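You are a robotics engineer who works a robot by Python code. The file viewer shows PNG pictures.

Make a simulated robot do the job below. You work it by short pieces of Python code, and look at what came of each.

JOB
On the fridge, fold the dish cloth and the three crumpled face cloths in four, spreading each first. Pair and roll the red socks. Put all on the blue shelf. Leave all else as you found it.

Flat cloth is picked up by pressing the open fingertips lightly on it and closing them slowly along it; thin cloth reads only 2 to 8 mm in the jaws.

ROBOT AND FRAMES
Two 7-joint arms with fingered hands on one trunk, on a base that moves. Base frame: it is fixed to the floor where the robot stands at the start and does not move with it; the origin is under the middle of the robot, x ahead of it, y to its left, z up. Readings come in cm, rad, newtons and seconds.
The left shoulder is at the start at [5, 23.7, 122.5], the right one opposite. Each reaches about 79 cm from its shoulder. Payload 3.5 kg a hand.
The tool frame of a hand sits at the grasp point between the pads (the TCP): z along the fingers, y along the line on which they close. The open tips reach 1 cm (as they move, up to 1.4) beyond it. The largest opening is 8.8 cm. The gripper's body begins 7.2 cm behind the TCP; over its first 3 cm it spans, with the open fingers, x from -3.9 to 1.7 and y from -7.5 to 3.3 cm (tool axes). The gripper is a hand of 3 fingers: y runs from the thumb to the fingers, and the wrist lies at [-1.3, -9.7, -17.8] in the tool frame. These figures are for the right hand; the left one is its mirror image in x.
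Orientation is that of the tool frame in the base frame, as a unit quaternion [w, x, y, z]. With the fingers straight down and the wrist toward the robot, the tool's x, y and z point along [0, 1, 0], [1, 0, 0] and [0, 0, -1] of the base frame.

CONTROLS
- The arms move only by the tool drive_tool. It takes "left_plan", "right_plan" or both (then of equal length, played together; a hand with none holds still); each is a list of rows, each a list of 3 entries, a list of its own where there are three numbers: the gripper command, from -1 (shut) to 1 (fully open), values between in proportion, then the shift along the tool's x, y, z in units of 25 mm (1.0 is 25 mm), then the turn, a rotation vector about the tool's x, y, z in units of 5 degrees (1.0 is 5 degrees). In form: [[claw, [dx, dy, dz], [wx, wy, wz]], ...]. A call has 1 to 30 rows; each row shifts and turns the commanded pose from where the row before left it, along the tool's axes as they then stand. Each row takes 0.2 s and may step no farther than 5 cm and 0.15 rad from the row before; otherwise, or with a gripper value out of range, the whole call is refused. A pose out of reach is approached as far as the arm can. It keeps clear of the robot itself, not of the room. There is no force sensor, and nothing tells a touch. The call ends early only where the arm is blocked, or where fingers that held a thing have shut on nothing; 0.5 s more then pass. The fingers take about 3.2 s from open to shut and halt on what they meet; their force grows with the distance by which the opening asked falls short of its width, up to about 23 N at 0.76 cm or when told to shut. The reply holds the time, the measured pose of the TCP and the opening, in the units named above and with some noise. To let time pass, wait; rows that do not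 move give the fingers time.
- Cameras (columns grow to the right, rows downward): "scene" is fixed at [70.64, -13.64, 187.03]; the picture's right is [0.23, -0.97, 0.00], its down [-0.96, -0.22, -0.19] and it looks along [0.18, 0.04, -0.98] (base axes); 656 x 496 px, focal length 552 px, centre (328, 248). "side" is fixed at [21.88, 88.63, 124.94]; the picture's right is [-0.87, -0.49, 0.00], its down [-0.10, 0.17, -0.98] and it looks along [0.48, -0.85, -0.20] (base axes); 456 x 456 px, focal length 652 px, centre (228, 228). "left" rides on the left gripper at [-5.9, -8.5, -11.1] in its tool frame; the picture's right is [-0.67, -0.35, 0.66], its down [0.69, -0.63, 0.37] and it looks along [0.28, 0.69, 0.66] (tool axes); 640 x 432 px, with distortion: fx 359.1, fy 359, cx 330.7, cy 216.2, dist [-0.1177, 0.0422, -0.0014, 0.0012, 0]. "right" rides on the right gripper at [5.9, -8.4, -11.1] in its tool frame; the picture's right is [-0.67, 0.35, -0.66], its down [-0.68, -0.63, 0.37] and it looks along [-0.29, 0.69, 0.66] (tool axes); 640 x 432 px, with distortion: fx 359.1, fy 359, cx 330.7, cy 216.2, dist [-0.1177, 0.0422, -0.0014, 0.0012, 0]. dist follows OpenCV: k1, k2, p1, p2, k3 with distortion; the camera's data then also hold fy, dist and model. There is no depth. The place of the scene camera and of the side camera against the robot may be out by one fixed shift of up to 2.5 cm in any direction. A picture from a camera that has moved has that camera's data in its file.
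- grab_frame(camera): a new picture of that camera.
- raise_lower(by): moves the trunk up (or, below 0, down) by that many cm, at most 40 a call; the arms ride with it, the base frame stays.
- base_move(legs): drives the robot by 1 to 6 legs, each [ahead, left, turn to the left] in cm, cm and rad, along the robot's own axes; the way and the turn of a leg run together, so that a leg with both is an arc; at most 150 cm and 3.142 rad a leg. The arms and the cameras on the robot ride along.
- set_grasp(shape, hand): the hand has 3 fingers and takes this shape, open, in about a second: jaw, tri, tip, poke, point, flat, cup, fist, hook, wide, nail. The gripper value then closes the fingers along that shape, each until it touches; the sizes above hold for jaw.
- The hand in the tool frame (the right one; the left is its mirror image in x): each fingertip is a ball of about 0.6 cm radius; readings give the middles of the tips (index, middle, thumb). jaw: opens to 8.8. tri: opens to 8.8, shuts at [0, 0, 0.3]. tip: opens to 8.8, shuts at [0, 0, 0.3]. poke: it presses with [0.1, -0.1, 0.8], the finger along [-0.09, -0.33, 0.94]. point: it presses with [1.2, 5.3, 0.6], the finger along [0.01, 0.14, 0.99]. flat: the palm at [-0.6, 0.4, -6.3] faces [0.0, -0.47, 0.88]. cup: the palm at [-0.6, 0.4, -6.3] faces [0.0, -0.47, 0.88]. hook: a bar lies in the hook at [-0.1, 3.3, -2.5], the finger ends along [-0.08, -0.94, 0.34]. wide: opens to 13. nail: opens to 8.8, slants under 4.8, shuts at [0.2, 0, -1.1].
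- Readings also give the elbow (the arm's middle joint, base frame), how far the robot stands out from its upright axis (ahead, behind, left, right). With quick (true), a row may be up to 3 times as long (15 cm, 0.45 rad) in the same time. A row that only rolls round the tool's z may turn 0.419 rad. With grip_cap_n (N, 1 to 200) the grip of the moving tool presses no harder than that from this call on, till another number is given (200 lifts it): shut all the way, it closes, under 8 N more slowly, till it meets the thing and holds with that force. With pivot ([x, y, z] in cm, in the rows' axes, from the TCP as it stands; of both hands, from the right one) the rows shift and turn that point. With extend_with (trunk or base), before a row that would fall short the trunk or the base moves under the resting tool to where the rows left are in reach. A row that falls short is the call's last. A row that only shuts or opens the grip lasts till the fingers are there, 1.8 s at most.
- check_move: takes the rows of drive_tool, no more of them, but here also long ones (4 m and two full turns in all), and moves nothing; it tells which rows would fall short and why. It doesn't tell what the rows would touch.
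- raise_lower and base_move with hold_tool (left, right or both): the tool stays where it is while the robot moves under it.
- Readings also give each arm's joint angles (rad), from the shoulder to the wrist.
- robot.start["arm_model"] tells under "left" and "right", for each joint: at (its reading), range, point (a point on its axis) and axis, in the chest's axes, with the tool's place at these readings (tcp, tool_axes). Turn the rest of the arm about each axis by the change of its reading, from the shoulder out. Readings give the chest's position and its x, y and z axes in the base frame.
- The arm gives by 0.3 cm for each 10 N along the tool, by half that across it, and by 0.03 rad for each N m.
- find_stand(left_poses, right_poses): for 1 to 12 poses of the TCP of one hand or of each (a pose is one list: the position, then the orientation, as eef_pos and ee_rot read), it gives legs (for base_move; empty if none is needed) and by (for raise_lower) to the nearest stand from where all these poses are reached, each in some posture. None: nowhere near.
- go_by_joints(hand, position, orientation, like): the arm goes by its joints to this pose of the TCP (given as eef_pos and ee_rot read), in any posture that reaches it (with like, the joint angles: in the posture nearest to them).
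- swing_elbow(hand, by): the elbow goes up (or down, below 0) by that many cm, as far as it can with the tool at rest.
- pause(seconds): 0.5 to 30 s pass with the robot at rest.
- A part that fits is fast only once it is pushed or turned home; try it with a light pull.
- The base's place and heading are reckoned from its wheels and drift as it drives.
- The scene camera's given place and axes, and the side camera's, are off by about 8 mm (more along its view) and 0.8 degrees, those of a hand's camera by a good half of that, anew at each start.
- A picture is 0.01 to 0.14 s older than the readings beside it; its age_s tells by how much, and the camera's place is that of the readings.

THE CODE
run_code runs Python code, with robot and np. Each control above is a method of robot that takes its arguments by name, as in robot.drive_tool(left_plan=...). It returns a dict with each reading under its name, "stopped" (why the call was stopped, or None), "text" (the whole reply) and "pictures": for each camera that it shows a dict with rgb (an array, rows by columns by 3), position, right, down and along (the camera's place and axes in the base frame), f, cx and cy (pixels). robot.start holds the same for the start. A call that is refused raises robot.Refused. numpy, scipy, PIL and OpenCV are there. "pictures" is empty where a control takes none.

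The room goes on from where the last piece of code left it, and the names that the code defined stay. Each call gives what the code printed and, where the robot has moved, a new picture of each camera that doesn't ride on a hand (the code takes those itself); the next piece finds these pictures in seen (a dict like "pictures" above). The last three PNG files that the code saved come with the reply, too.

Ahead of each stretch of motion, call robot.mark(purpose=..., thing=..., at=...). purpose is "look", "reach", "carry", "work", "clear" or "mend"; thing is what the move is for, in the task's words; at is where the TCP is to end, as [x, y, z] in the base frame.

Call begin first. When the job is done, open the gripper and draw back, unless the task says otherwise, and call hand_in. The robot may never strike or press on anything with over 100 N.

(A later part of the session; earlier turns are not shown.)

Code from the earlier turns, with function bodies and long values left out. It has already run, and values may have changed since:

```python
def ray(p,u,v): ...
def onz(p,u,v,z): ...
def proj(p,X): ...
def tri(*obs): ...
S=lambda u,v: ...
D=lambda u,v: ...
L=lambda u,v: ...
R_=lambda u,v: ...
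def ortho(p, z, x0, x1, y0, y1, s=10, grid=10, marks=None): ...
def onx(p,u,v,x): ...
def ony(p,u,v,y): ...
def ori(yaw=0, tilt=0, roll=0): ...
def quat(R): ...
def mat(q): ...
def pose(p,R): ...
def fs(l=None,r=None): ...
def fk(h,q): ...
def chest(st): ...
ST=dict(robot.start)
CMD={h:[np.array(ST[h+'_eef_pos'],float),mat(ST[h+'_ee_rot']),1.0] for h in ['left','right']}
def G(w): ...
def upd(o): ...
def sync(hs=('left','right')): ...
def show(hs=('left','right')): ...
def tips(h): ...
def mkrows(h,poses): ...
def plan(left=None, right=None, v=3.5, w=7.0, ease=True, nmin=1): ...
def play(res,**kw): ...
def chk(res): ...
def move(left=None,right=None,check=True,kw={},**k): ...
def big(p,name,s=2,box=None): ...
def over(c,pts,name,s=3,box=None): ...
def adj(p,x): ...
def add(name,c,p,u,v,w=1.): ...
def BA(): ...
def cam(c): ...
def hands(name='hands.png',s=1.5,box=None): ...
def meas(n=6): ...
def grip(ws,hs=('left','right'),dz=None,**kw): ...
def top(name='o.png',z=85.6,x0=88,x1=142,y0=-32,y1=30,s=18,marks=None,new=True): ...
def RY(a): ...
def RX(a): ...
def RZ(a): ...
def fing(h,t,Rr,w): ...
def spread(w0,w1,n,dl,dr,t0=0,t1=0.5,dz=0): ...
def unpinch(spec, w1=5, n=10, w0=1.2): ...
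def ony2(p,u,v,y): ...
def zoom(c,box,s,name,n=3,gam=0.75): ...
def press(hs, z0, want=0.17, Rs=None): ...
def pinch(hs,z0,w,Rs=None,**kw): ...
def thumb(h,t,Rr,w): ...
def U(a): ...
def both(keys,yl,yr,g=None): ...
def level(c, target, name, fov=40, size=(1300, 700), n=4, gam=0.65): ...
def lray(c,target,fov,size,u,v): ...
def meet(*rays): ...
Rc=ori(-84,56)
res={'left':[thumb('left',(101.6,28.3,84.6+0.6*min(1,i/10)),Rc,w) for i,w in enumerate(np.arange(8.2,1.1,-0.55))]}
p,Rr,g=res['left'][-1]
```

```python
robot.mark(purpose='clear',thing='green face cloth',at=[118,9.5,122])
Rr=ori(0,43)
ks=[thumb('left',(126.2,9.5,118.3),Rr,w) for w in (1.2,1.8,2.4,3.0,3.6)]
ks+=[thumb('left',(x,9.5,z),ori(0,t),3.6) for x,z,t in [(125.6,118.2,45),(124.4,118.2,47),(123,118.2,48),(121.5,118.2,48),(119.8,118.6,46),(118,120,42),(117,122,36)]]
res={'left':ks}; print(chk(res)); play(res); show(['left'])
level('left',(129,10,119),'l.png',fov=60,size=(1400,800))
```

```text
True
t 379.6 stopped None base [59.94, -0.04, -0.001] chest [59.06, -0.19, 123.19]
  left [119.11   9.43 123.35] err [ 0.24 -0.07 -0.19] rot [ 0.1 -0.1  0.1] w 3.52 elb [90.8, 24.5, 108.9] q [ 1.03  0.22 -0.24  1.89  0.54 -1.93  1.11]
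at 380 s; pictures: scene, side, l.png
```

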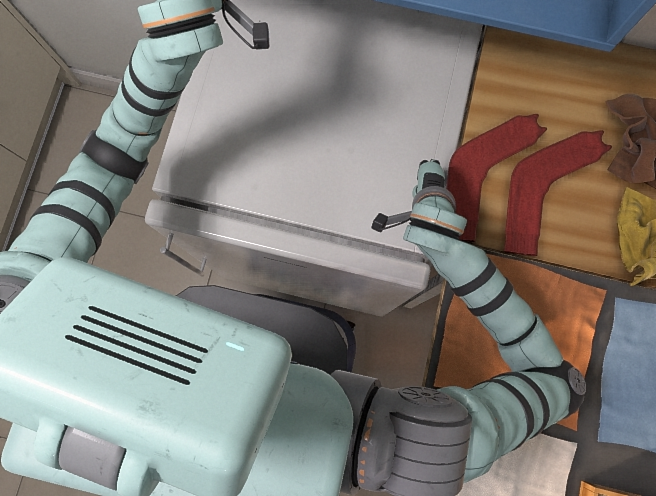

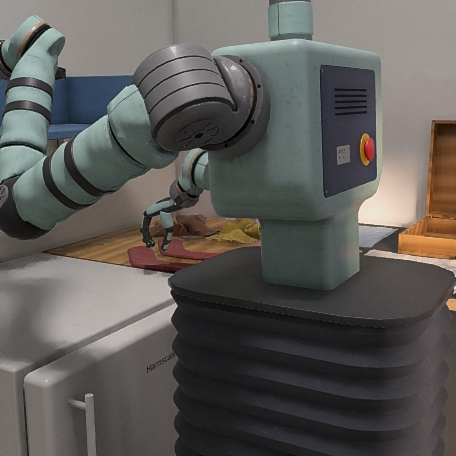

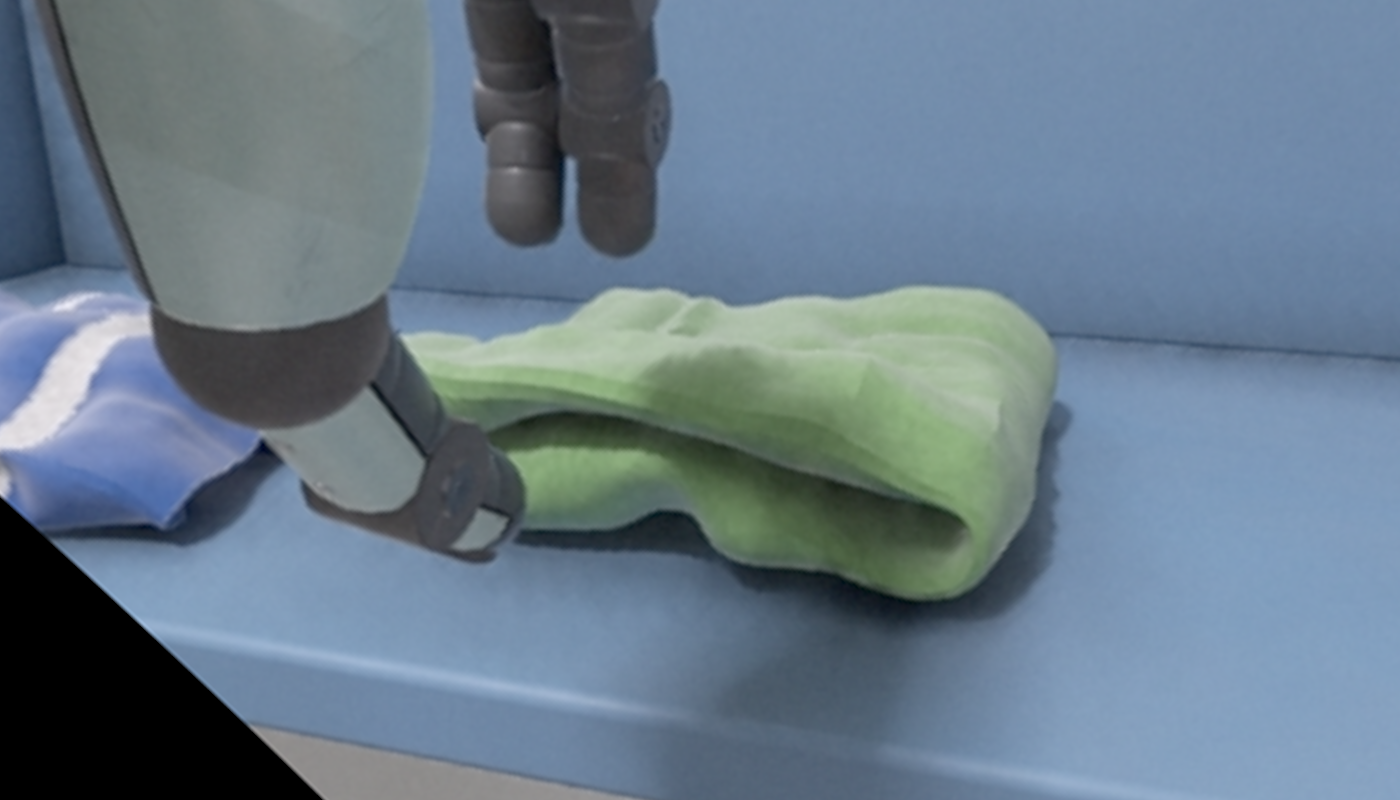

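```python
move(left=[((119,14,129),ori(0,-3))],v=3,w=7); show(['left'])
p=cam('left'); big(p,'l.png',2)
ortho(p,118.5,116,144,-5,42,26,grid=5).save('o.png')
```

```text
t 381.7 stopped None base [59.94, -0.04, -0.001] chest [59.07, -0.14, 123.19]
  left [119.36  13.94 128.82] err [ 0.36 -0.06 -0.18] rot [-0.2  0.1  0.3] w 3.52 elb [95.1, 22.0, 123.9] q [ 1.52  0.26  0.05  1.23  1.49 -2.86  1.58]
at 382 s; pictures: scene, side, l.png, o.png
```

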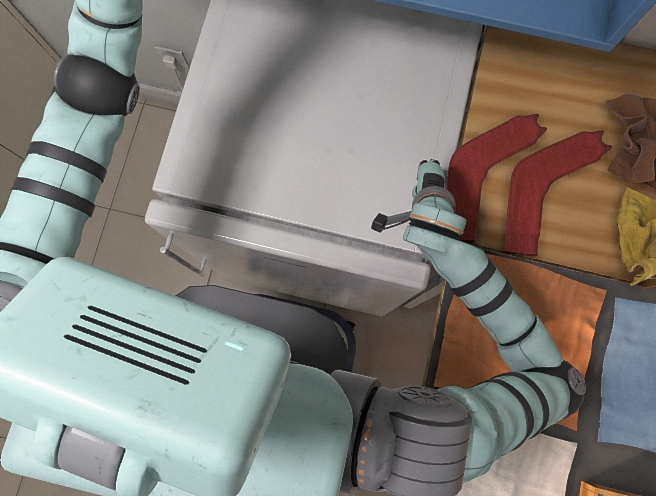

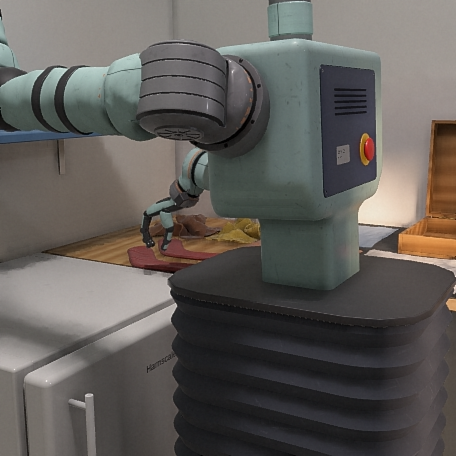

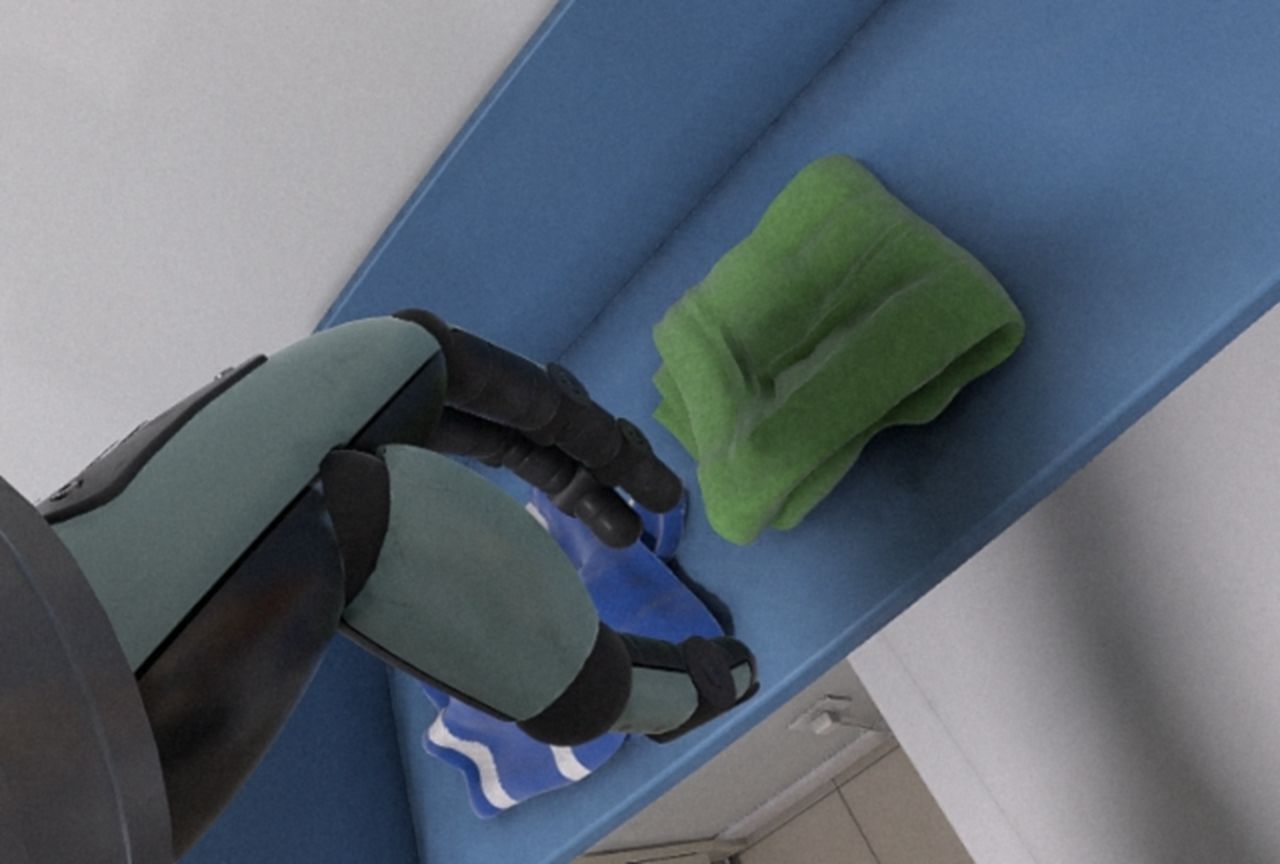

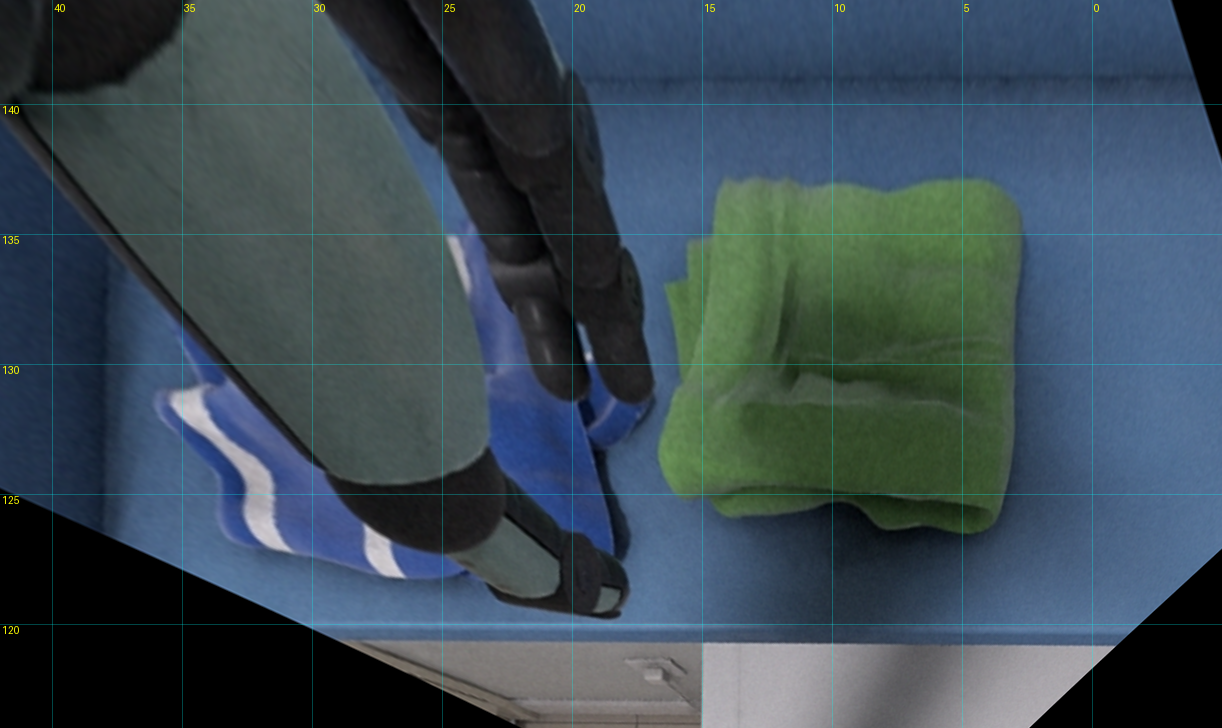

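```python
robot.mark(purpose='reach',thing='brown face cloth',at=[108,-52,99])
move(left=[((110,17,124),ori(-15,8)),((103,20,104),ori(-50,5))],
     right=[((104,-34,99),ori(-8,5),G(3.8)),((108,-52,100),ori(-20,0),G(3.8))],v=3.5,w=7)
show()
p=cam('right'); big(p,'r.png',2)
a=ortho(p,86,105,143,-88,-44,22,grid=5); a.save('o.png')
```

```text
t 384.6 stopped None base [59.94, -0.04, -0.001] chest [58.99, -0.18, 123.22]
  left [103.12  19.94 103.83] err [ 0.12 -0.06 -0.17] rot [0.1 0.4 0.3] w 3.52 elb [78.6, 35.1, 99.4] q [ 0.47  0.42  0.11  2.13  1.79 -2.29  0.55]
  right [107.9  -52.19  99.77] err [-0.1  -0.19 -0.23] rot [ 0.2  0.1 -0.2] w 3.78 elb [69.7, -52.3, 114.4] q [ 0.25  1.25 -0.06  1.66  1.33 -1.38  0.96]
at 385 s; pictures: scene, side, r.png, o.png
```

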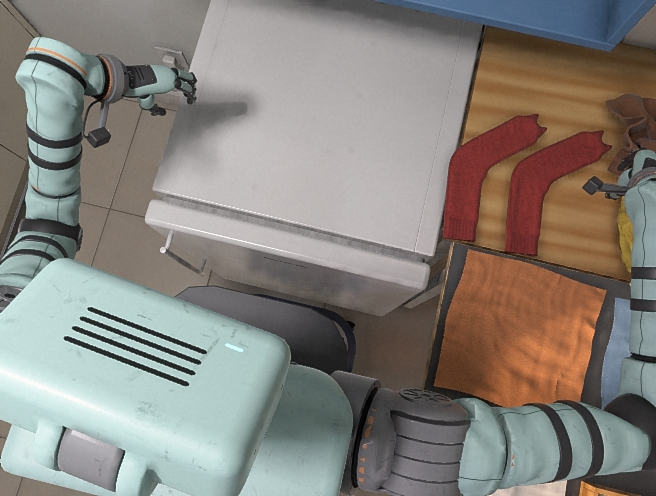

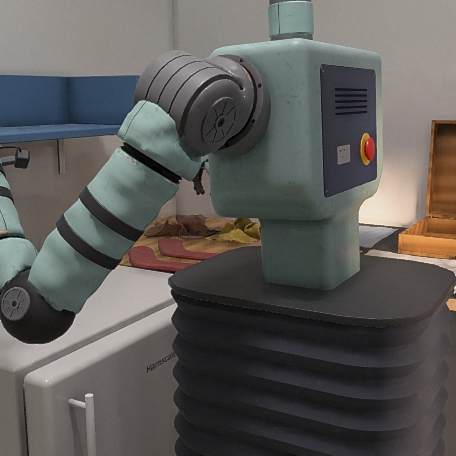

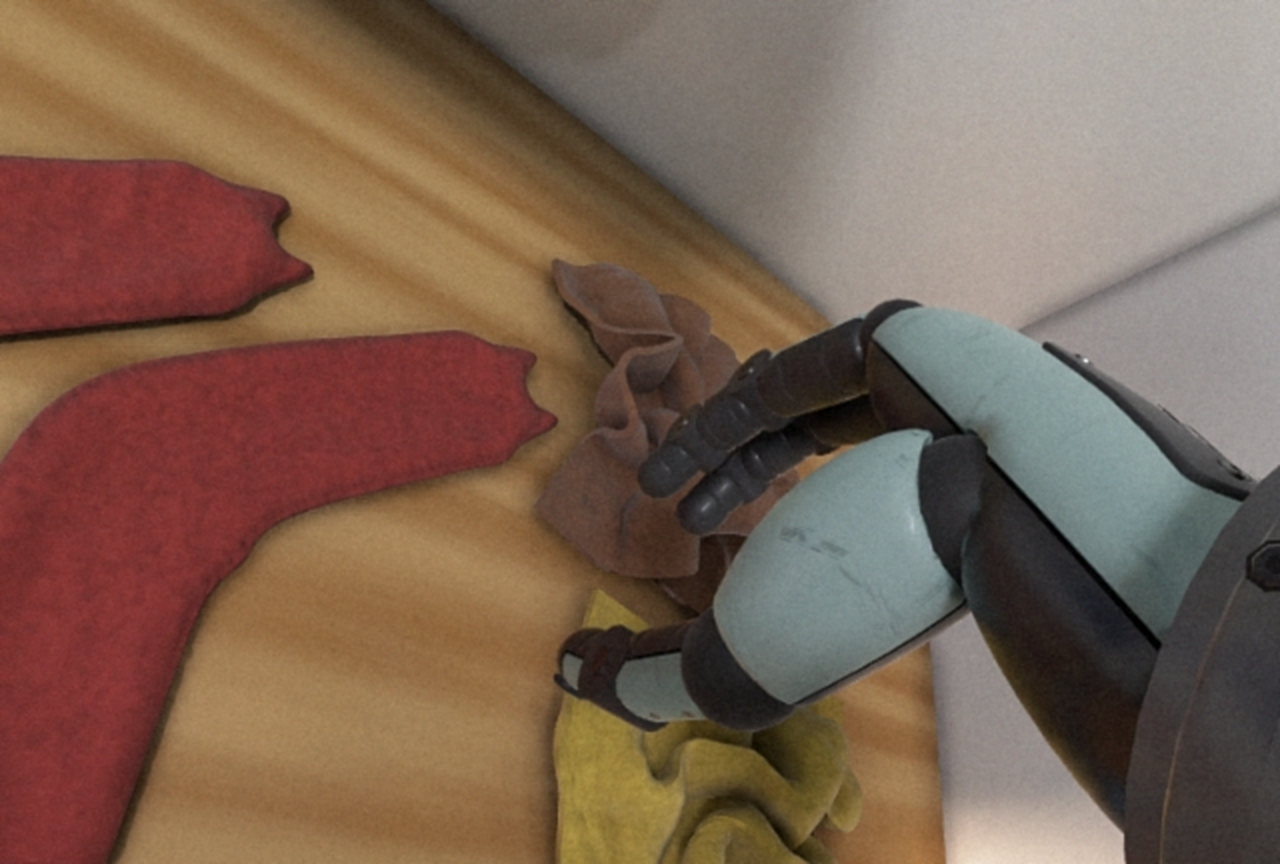

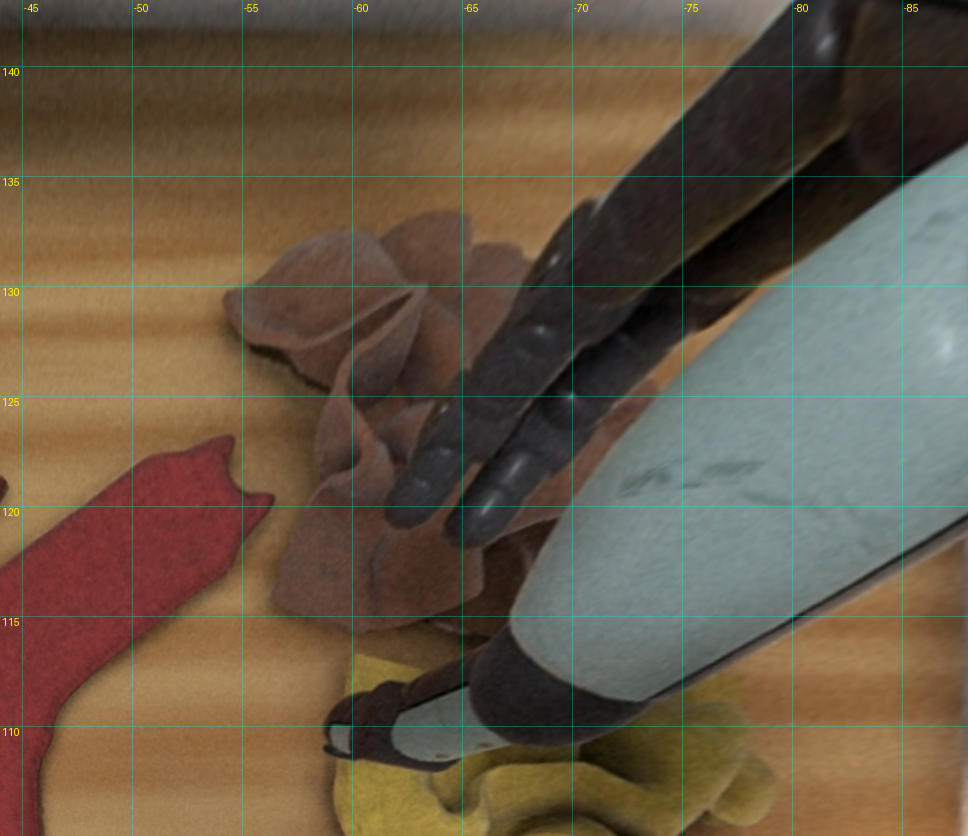

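```python
robot.mark(purpose='reach',thing='brown face cloth',at=[118,-59.1,86])
move(right=[((115,-57,93),ori(-38,1),G(3.2)),((118,-59.1,89),ori(-42,1),G(3.2))],v=3,w=7)
show(['right']); t=tips('right'); print(t)
p=cam('right'); big(p,'r.png',2)
ortho(p,85.45,108,128,-70,-48,40,grid=2,marks=list(t)).save('o.png')
```

```text
t 386.6 stopped None base [59.94, -0.04, -0.001] chest [59.06, -0.14, 123.22]
  right [117.9  -59.32  88.75] err [-0.1  -0.22 -0.25] rot [ 0.2  0.1 -0.2] w 3.3 elb [82.5, -44.2, 110.7] q [ 0.74  0.88 -0.31  0.75  0.87 -1.07  0.92]
[[119.81 -60.44  88.43]
 [118.89 -61.43  88.41]
 [116.24 -57.85  88.53]]
at 387 s; pictures: scene, side, r.png, o.png
```

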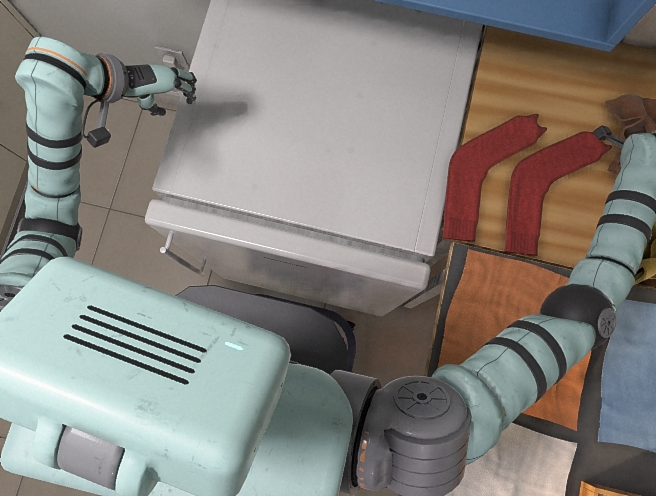

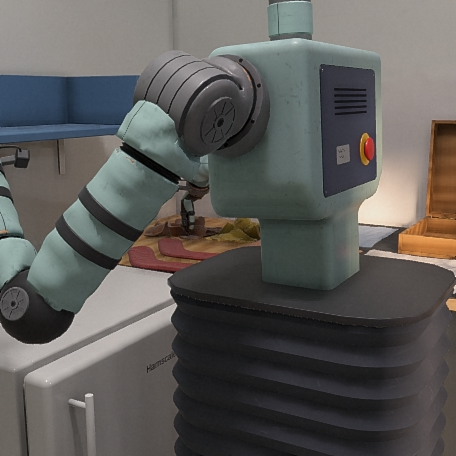

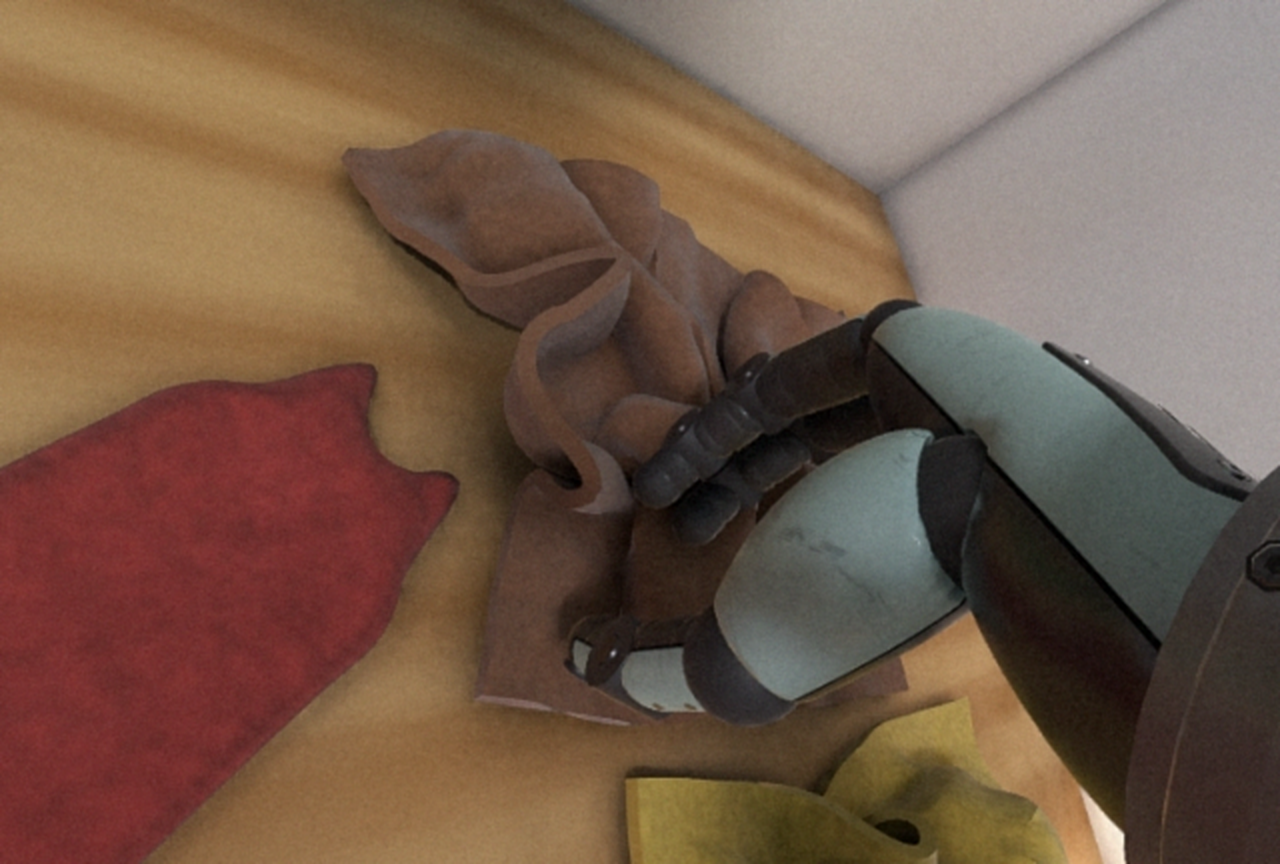

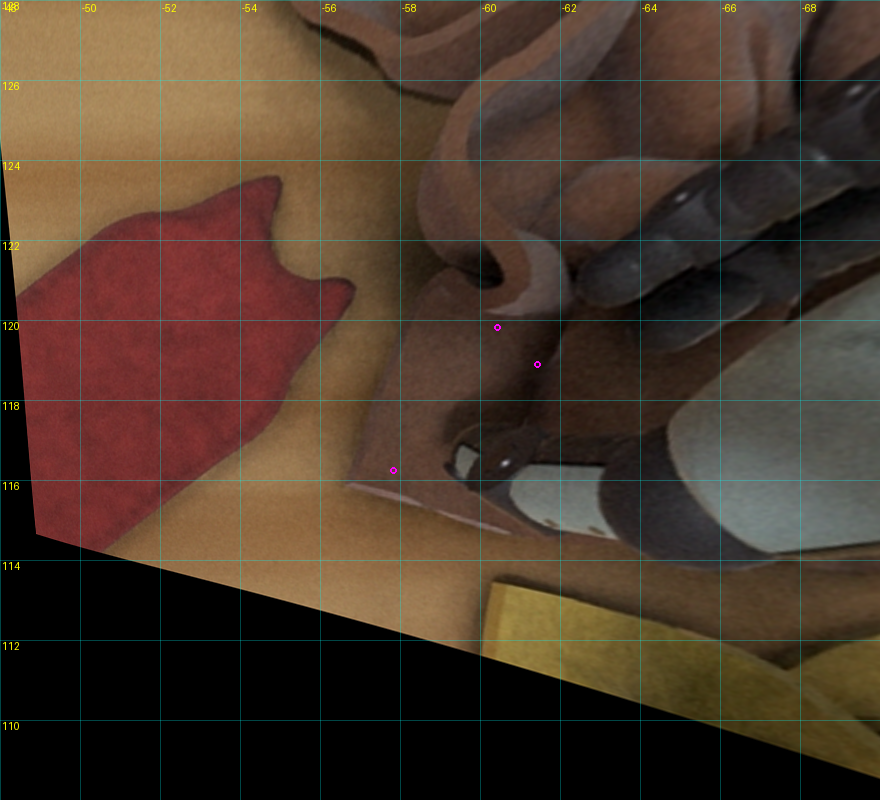

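```python
Rr=ori(-57,1,7)
move(right=[((117.6,-59.35,87.2),Rr,G(2.8))],v=1.5,w=6)
print(tips('right'))
pinch(['right'],85.95,2.8)
big(cam('right'),'r.png',2)
```

```text
[[119.07 -60.94  86.82]
 [117.9  -61.72  86.54]
 [116.42 -57.76  86.69]]
  press {'right': (86.5, np.float64(0.55))}
  tips right [[119.05, -60.88, 86.2], [117.91, -61.7, 86.05], [116.43, -57.73, 86.15]]
t 391.6 stopped None base [59.94, -0.04, -0.001] chest [59.0, -0.08, 123.22]
  right [117.59 -59.45  86.46] err [-0.01 -0.1  -0.01] rot [ 0.2 -0.1 -0.4] w 0.0 elb [82.5, -43.3, 109.5] q [ 0.72  0.83 -0.28  0.72  0.74 -1.06  1.24]
   [[0.45, -0.12, 0.21], [-1.11, 0.11, 0.12], [-0.17, 0.35, 0.03]]
at 392 s; pictures: scene, side, r.png
```

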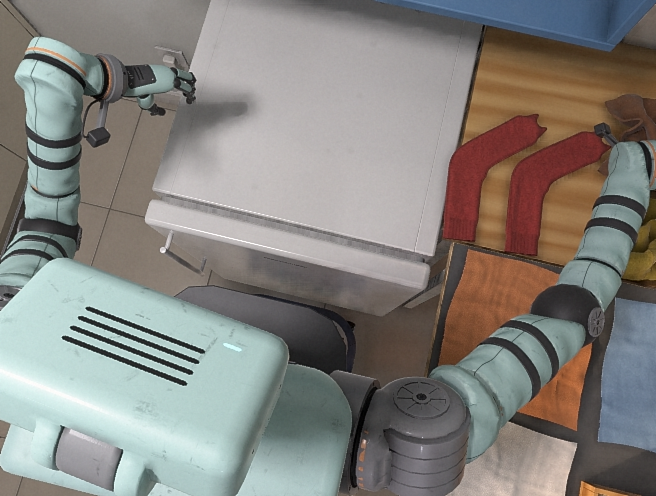

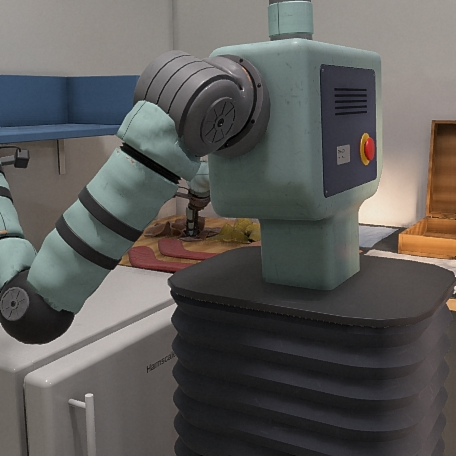

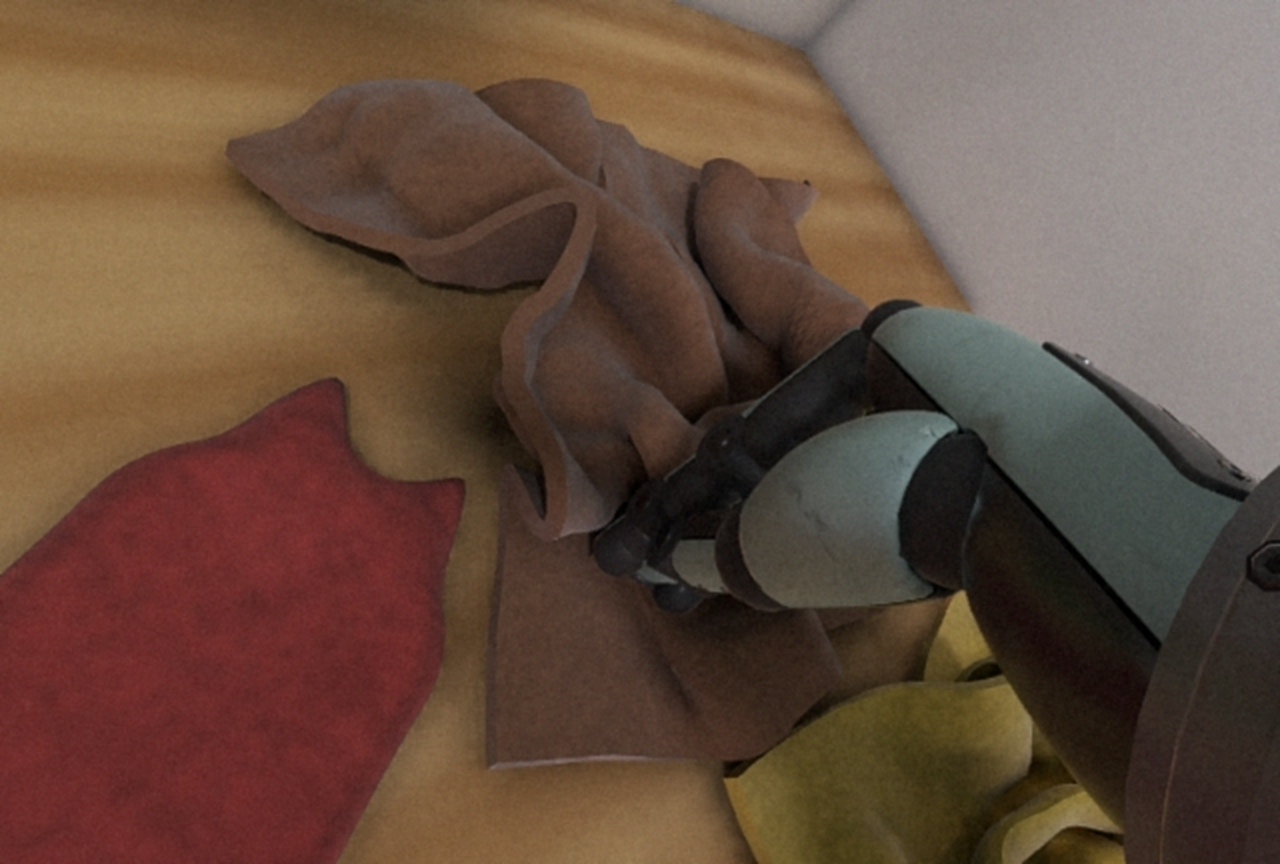

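```python
robot.mark(purpose='mend',thing='brown face cloth',at=[116.3,-57.6,88.3])
move(right=[((117.4,-59.1,88.3),None),((116.3,-57.6,88.5),ori(-50,2,2),G(3))],v=1.2,w=6,nmin=6)
show(['right']); t=tips('right'); print(t)
p=cam('right'); big(p,'r.png',2)
ortho(p,85.55,108,128,-70,-48,40,grid=2,marks=list(t)).save('o.png')
```

```text
t 393.3 stopped None base [59.94, -0.04, -0.001] chest [59.03, -0.15, 123.22]
  right [116.18 -57.77  88.22] err [-0.12 -0.17 -0.28] rot [ 0.3  0.3 -0.1] w 2.72 elb [80.0, -45.0, 108.8] q [ 0.62  0.89 -0.27  0.97  0.78 -1.22  1.23]
[[117.97 -59.01  87.88]
 [116.84 -59.94  87.99]
 [114.83 -56.01  87.85]]
at 393 s; pictures: scene, side, r.png, o.png
```

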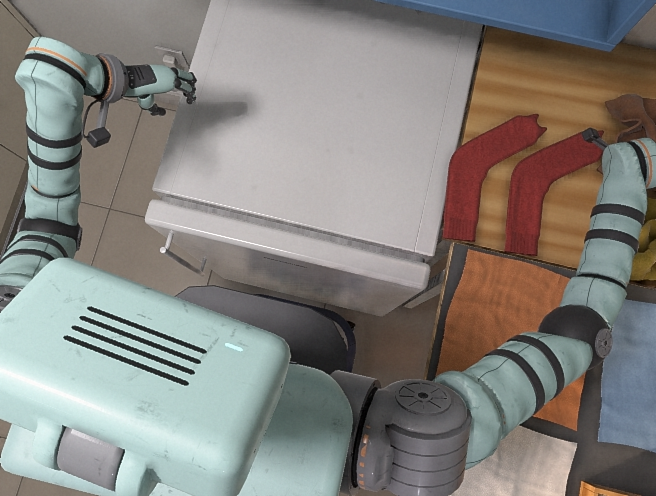

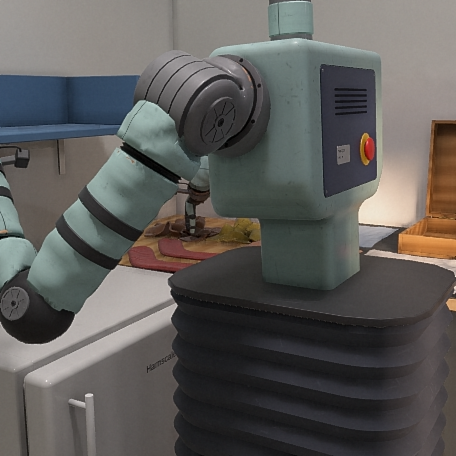

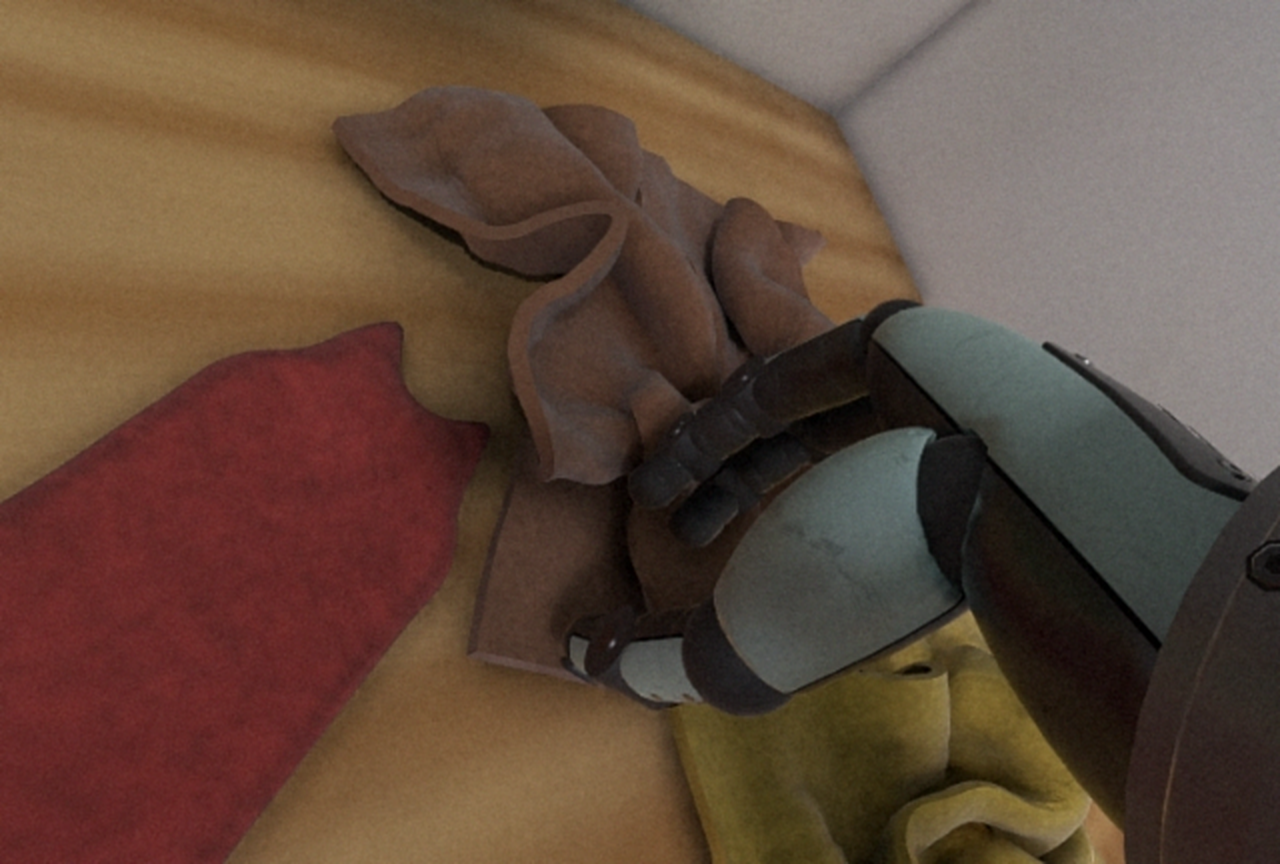

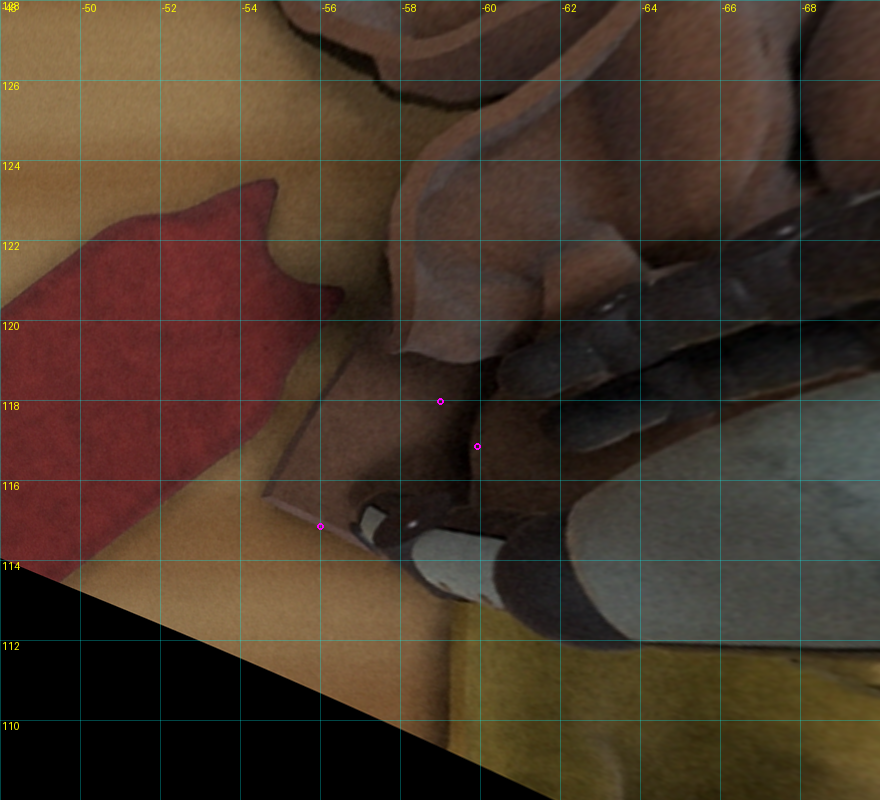

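```python
Rr=ori(-68,3.5,1)
move(right=[((116.6,-57.3,87.1),Rr,G(2.7))],v=1.2,w=6)
print(tips('right'))
dz=press(['right'],86.1,want=0.25); show(['right'])
big(cam('right'),'r.png',2,(160,150,480,432))
```

```text
[[117.7  -59.05  86.59]
 [116.32 -59.53  86.72]
 [115.78 -55.59  86.47]]
  press {'right': (86.35, np.float64(0.25))}
  tips right [[117.74, -59.04, 86.06], [116.37, -59.52, 86.2], [115.82, -55.58, 85.93]]
t 395.8 stopped None base [59.94, -0.04, -0.001] chest [58.97, -0.07, 123.23]
  right [116.53 -57.43  86.35] err [-0.07 -0.13  0.03] rot [ 0.   0.2 -0.2] w 2.54 elb [83.3, -41.7, 108.3] q [ 0.72  0.76 -0.29  0.8   0.58 -1.36  1.6 ]
at 396 s; pictures: scene, side, r.png
```

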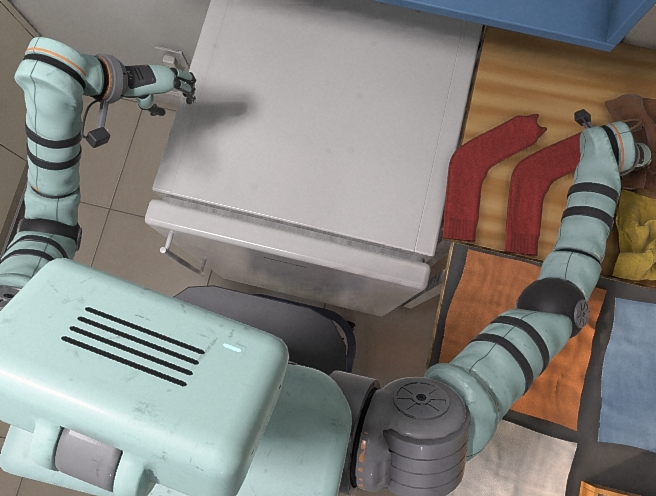

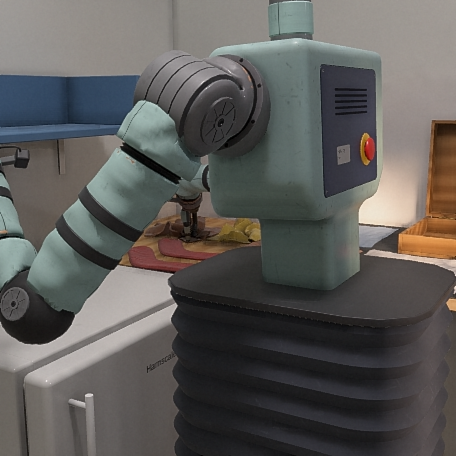

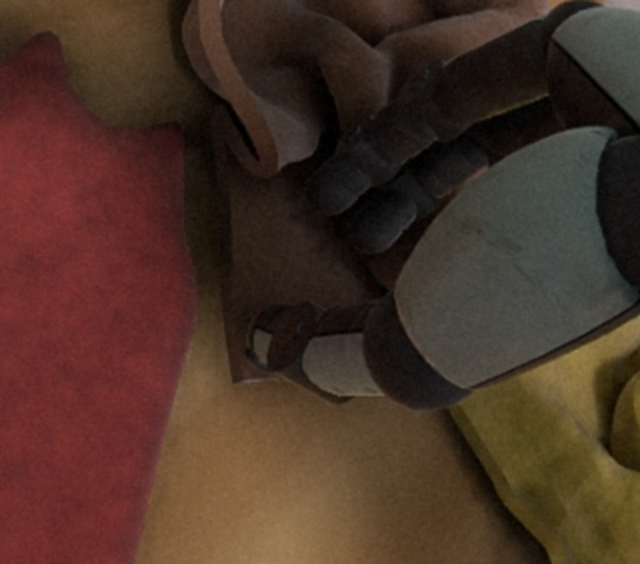

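```python
grip([2.7,2.3,1.9,1.5,1.2,0,0],hs=['right'],dz={'right':-0.1}); show(['right']); print(ST['right_fingertips'])
big(cam('right'),'r0.png',2,(160,150,480,432))
move(right=[((116.3,-57,89.5),None)],v=1.5); show(['right'])
big(cam('right'),'r.png',2)
```

```text
t 398.6 stopped None base [59.93, -0.04, -0.001] chest [58.91, -0.05, 123.22]
  right [116.46 -57.46  86.29] err [-0.14 -0.16  0.07] rot [ 0.   0.2 -0.2] w 0.0 elb [83.3, -41.7, 108.3] q [ 0.72  0.76 -0.29  0.8   0.57 -1.35  1.6 ]
[[0.52, 0.07, 0.21], [-0.7, 0.23, 0.17], [-0.08, 0.26, 0.16]]
t 400.1 stopped None base [59.94, -0.04, -0.001] chest [59.07, -0.14, 123.22]
  right [116.21 -57.18  89.26] err [-0.09 -0.18 -0.24] rot [ 0.3  0.1 -0.2] w 0.0 elb [82.3, -42.7, 108.4] q [ 0.69  0.8  -0.23  0.95  0.63 -1.5   1.63]
at 400 s; pictures: scene, side, r0.png, r.png
```

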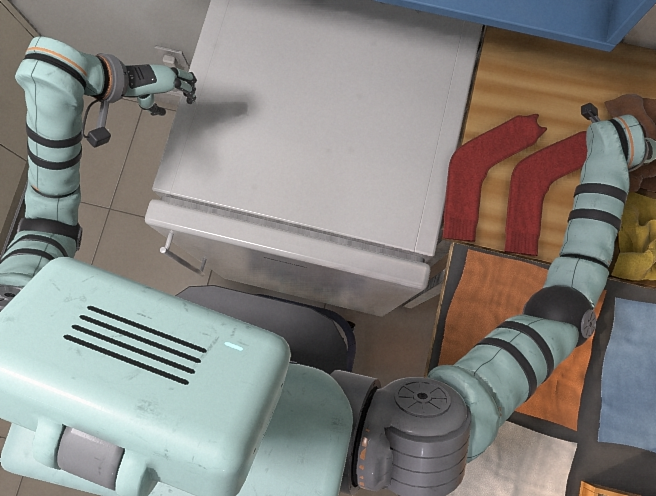

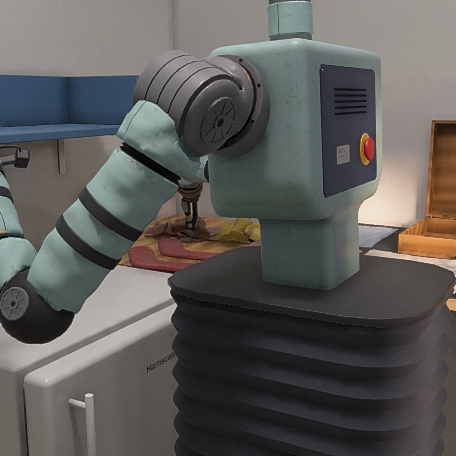

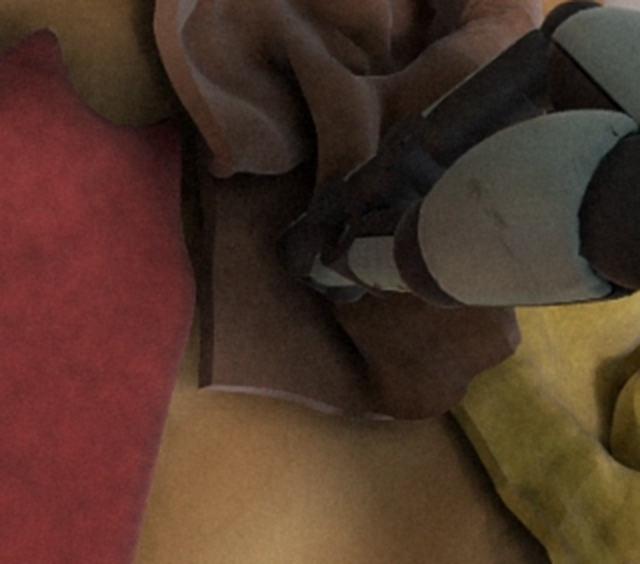

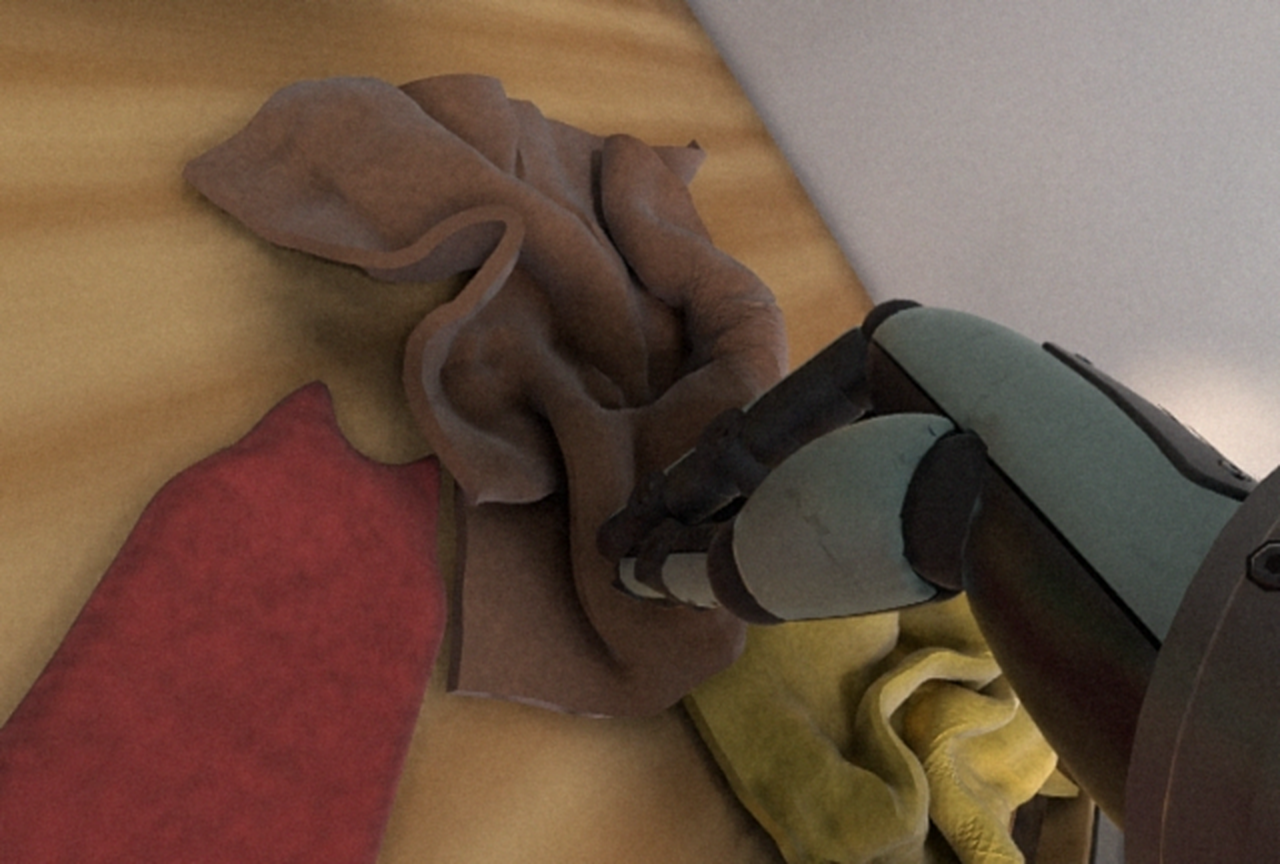

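```python
p=cam('right')
ortho(p,85.5,106,126,-68,-46,40,grid=2,marks=list(tips('right'))).save('o.png')
zoom('side',(150,190,260,260),9,'s.png')
```

```text
at 401 s; pictures: o.png, s.png
```

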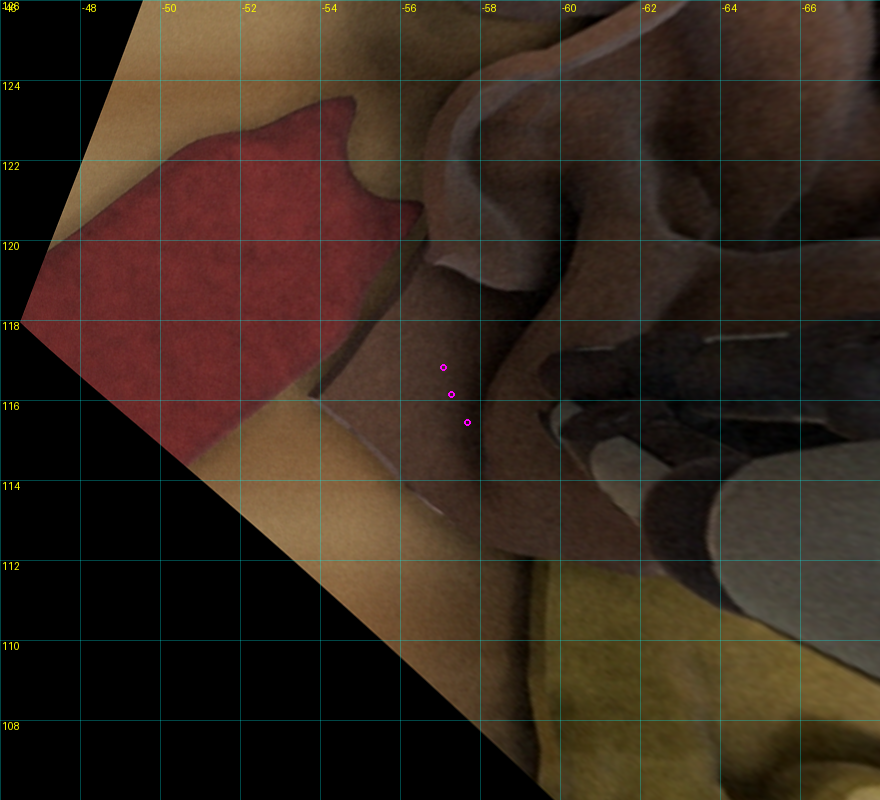

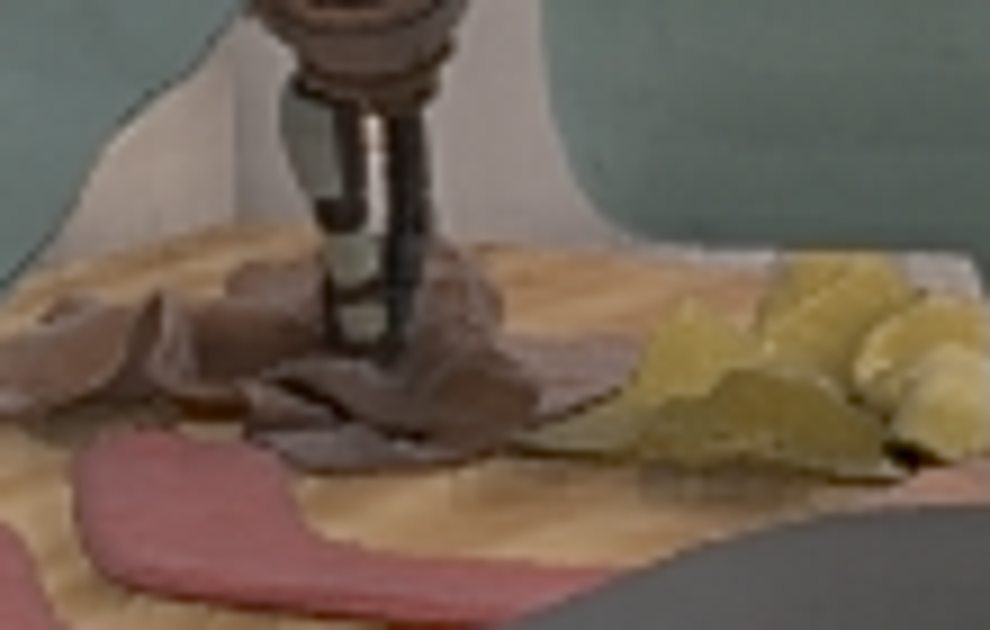

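```python
move(right=[((116.1,-55.1,87.3),ori(-68,4,0))],v=1.5,w=6)
dz=press(['right'],85.95,want=0.15)
z=CMD['right'][0][2]+dz['right']
move(right=[((109.8,-52.0,z),ori(-55,4,0))],v=1.4,w=5)
show(['right']); print(tips('right'))
p=cam('right'); big(p,'r.png',2)
ortho(p,85.5,102,126,-68,-44,36,grid=2,marks=list(tips('right'))).save('o.png')
```

```text
press {'right': (86.1, np.float64(0.15))}
  tips right [[116.26, -54.92, 85.88], [115.13, -55.81, 85.89], [115.88, -55.65, 86.05]]
t 405.1 stopped None base [59.94, -0.04, -0.001] chest [59.0, -0.08, 123.18]
  right [109.78 -52.06  86.11] err [-0.02 -0.06 -0.06] rot [ 0.1  0.2 -0.2] w 0.0 elb [73.7, -45.89, 104.9] q [ 0.35  0.87 -0.24  1.44  0.69 -1.53  1.66]
[[109.98 -51.56  85.87]
 [109.3  -52.94  85.83]
 [109.88 -52.65  86.  ]]
at 405 s; pictures: scene, side, r.png, o.png
```

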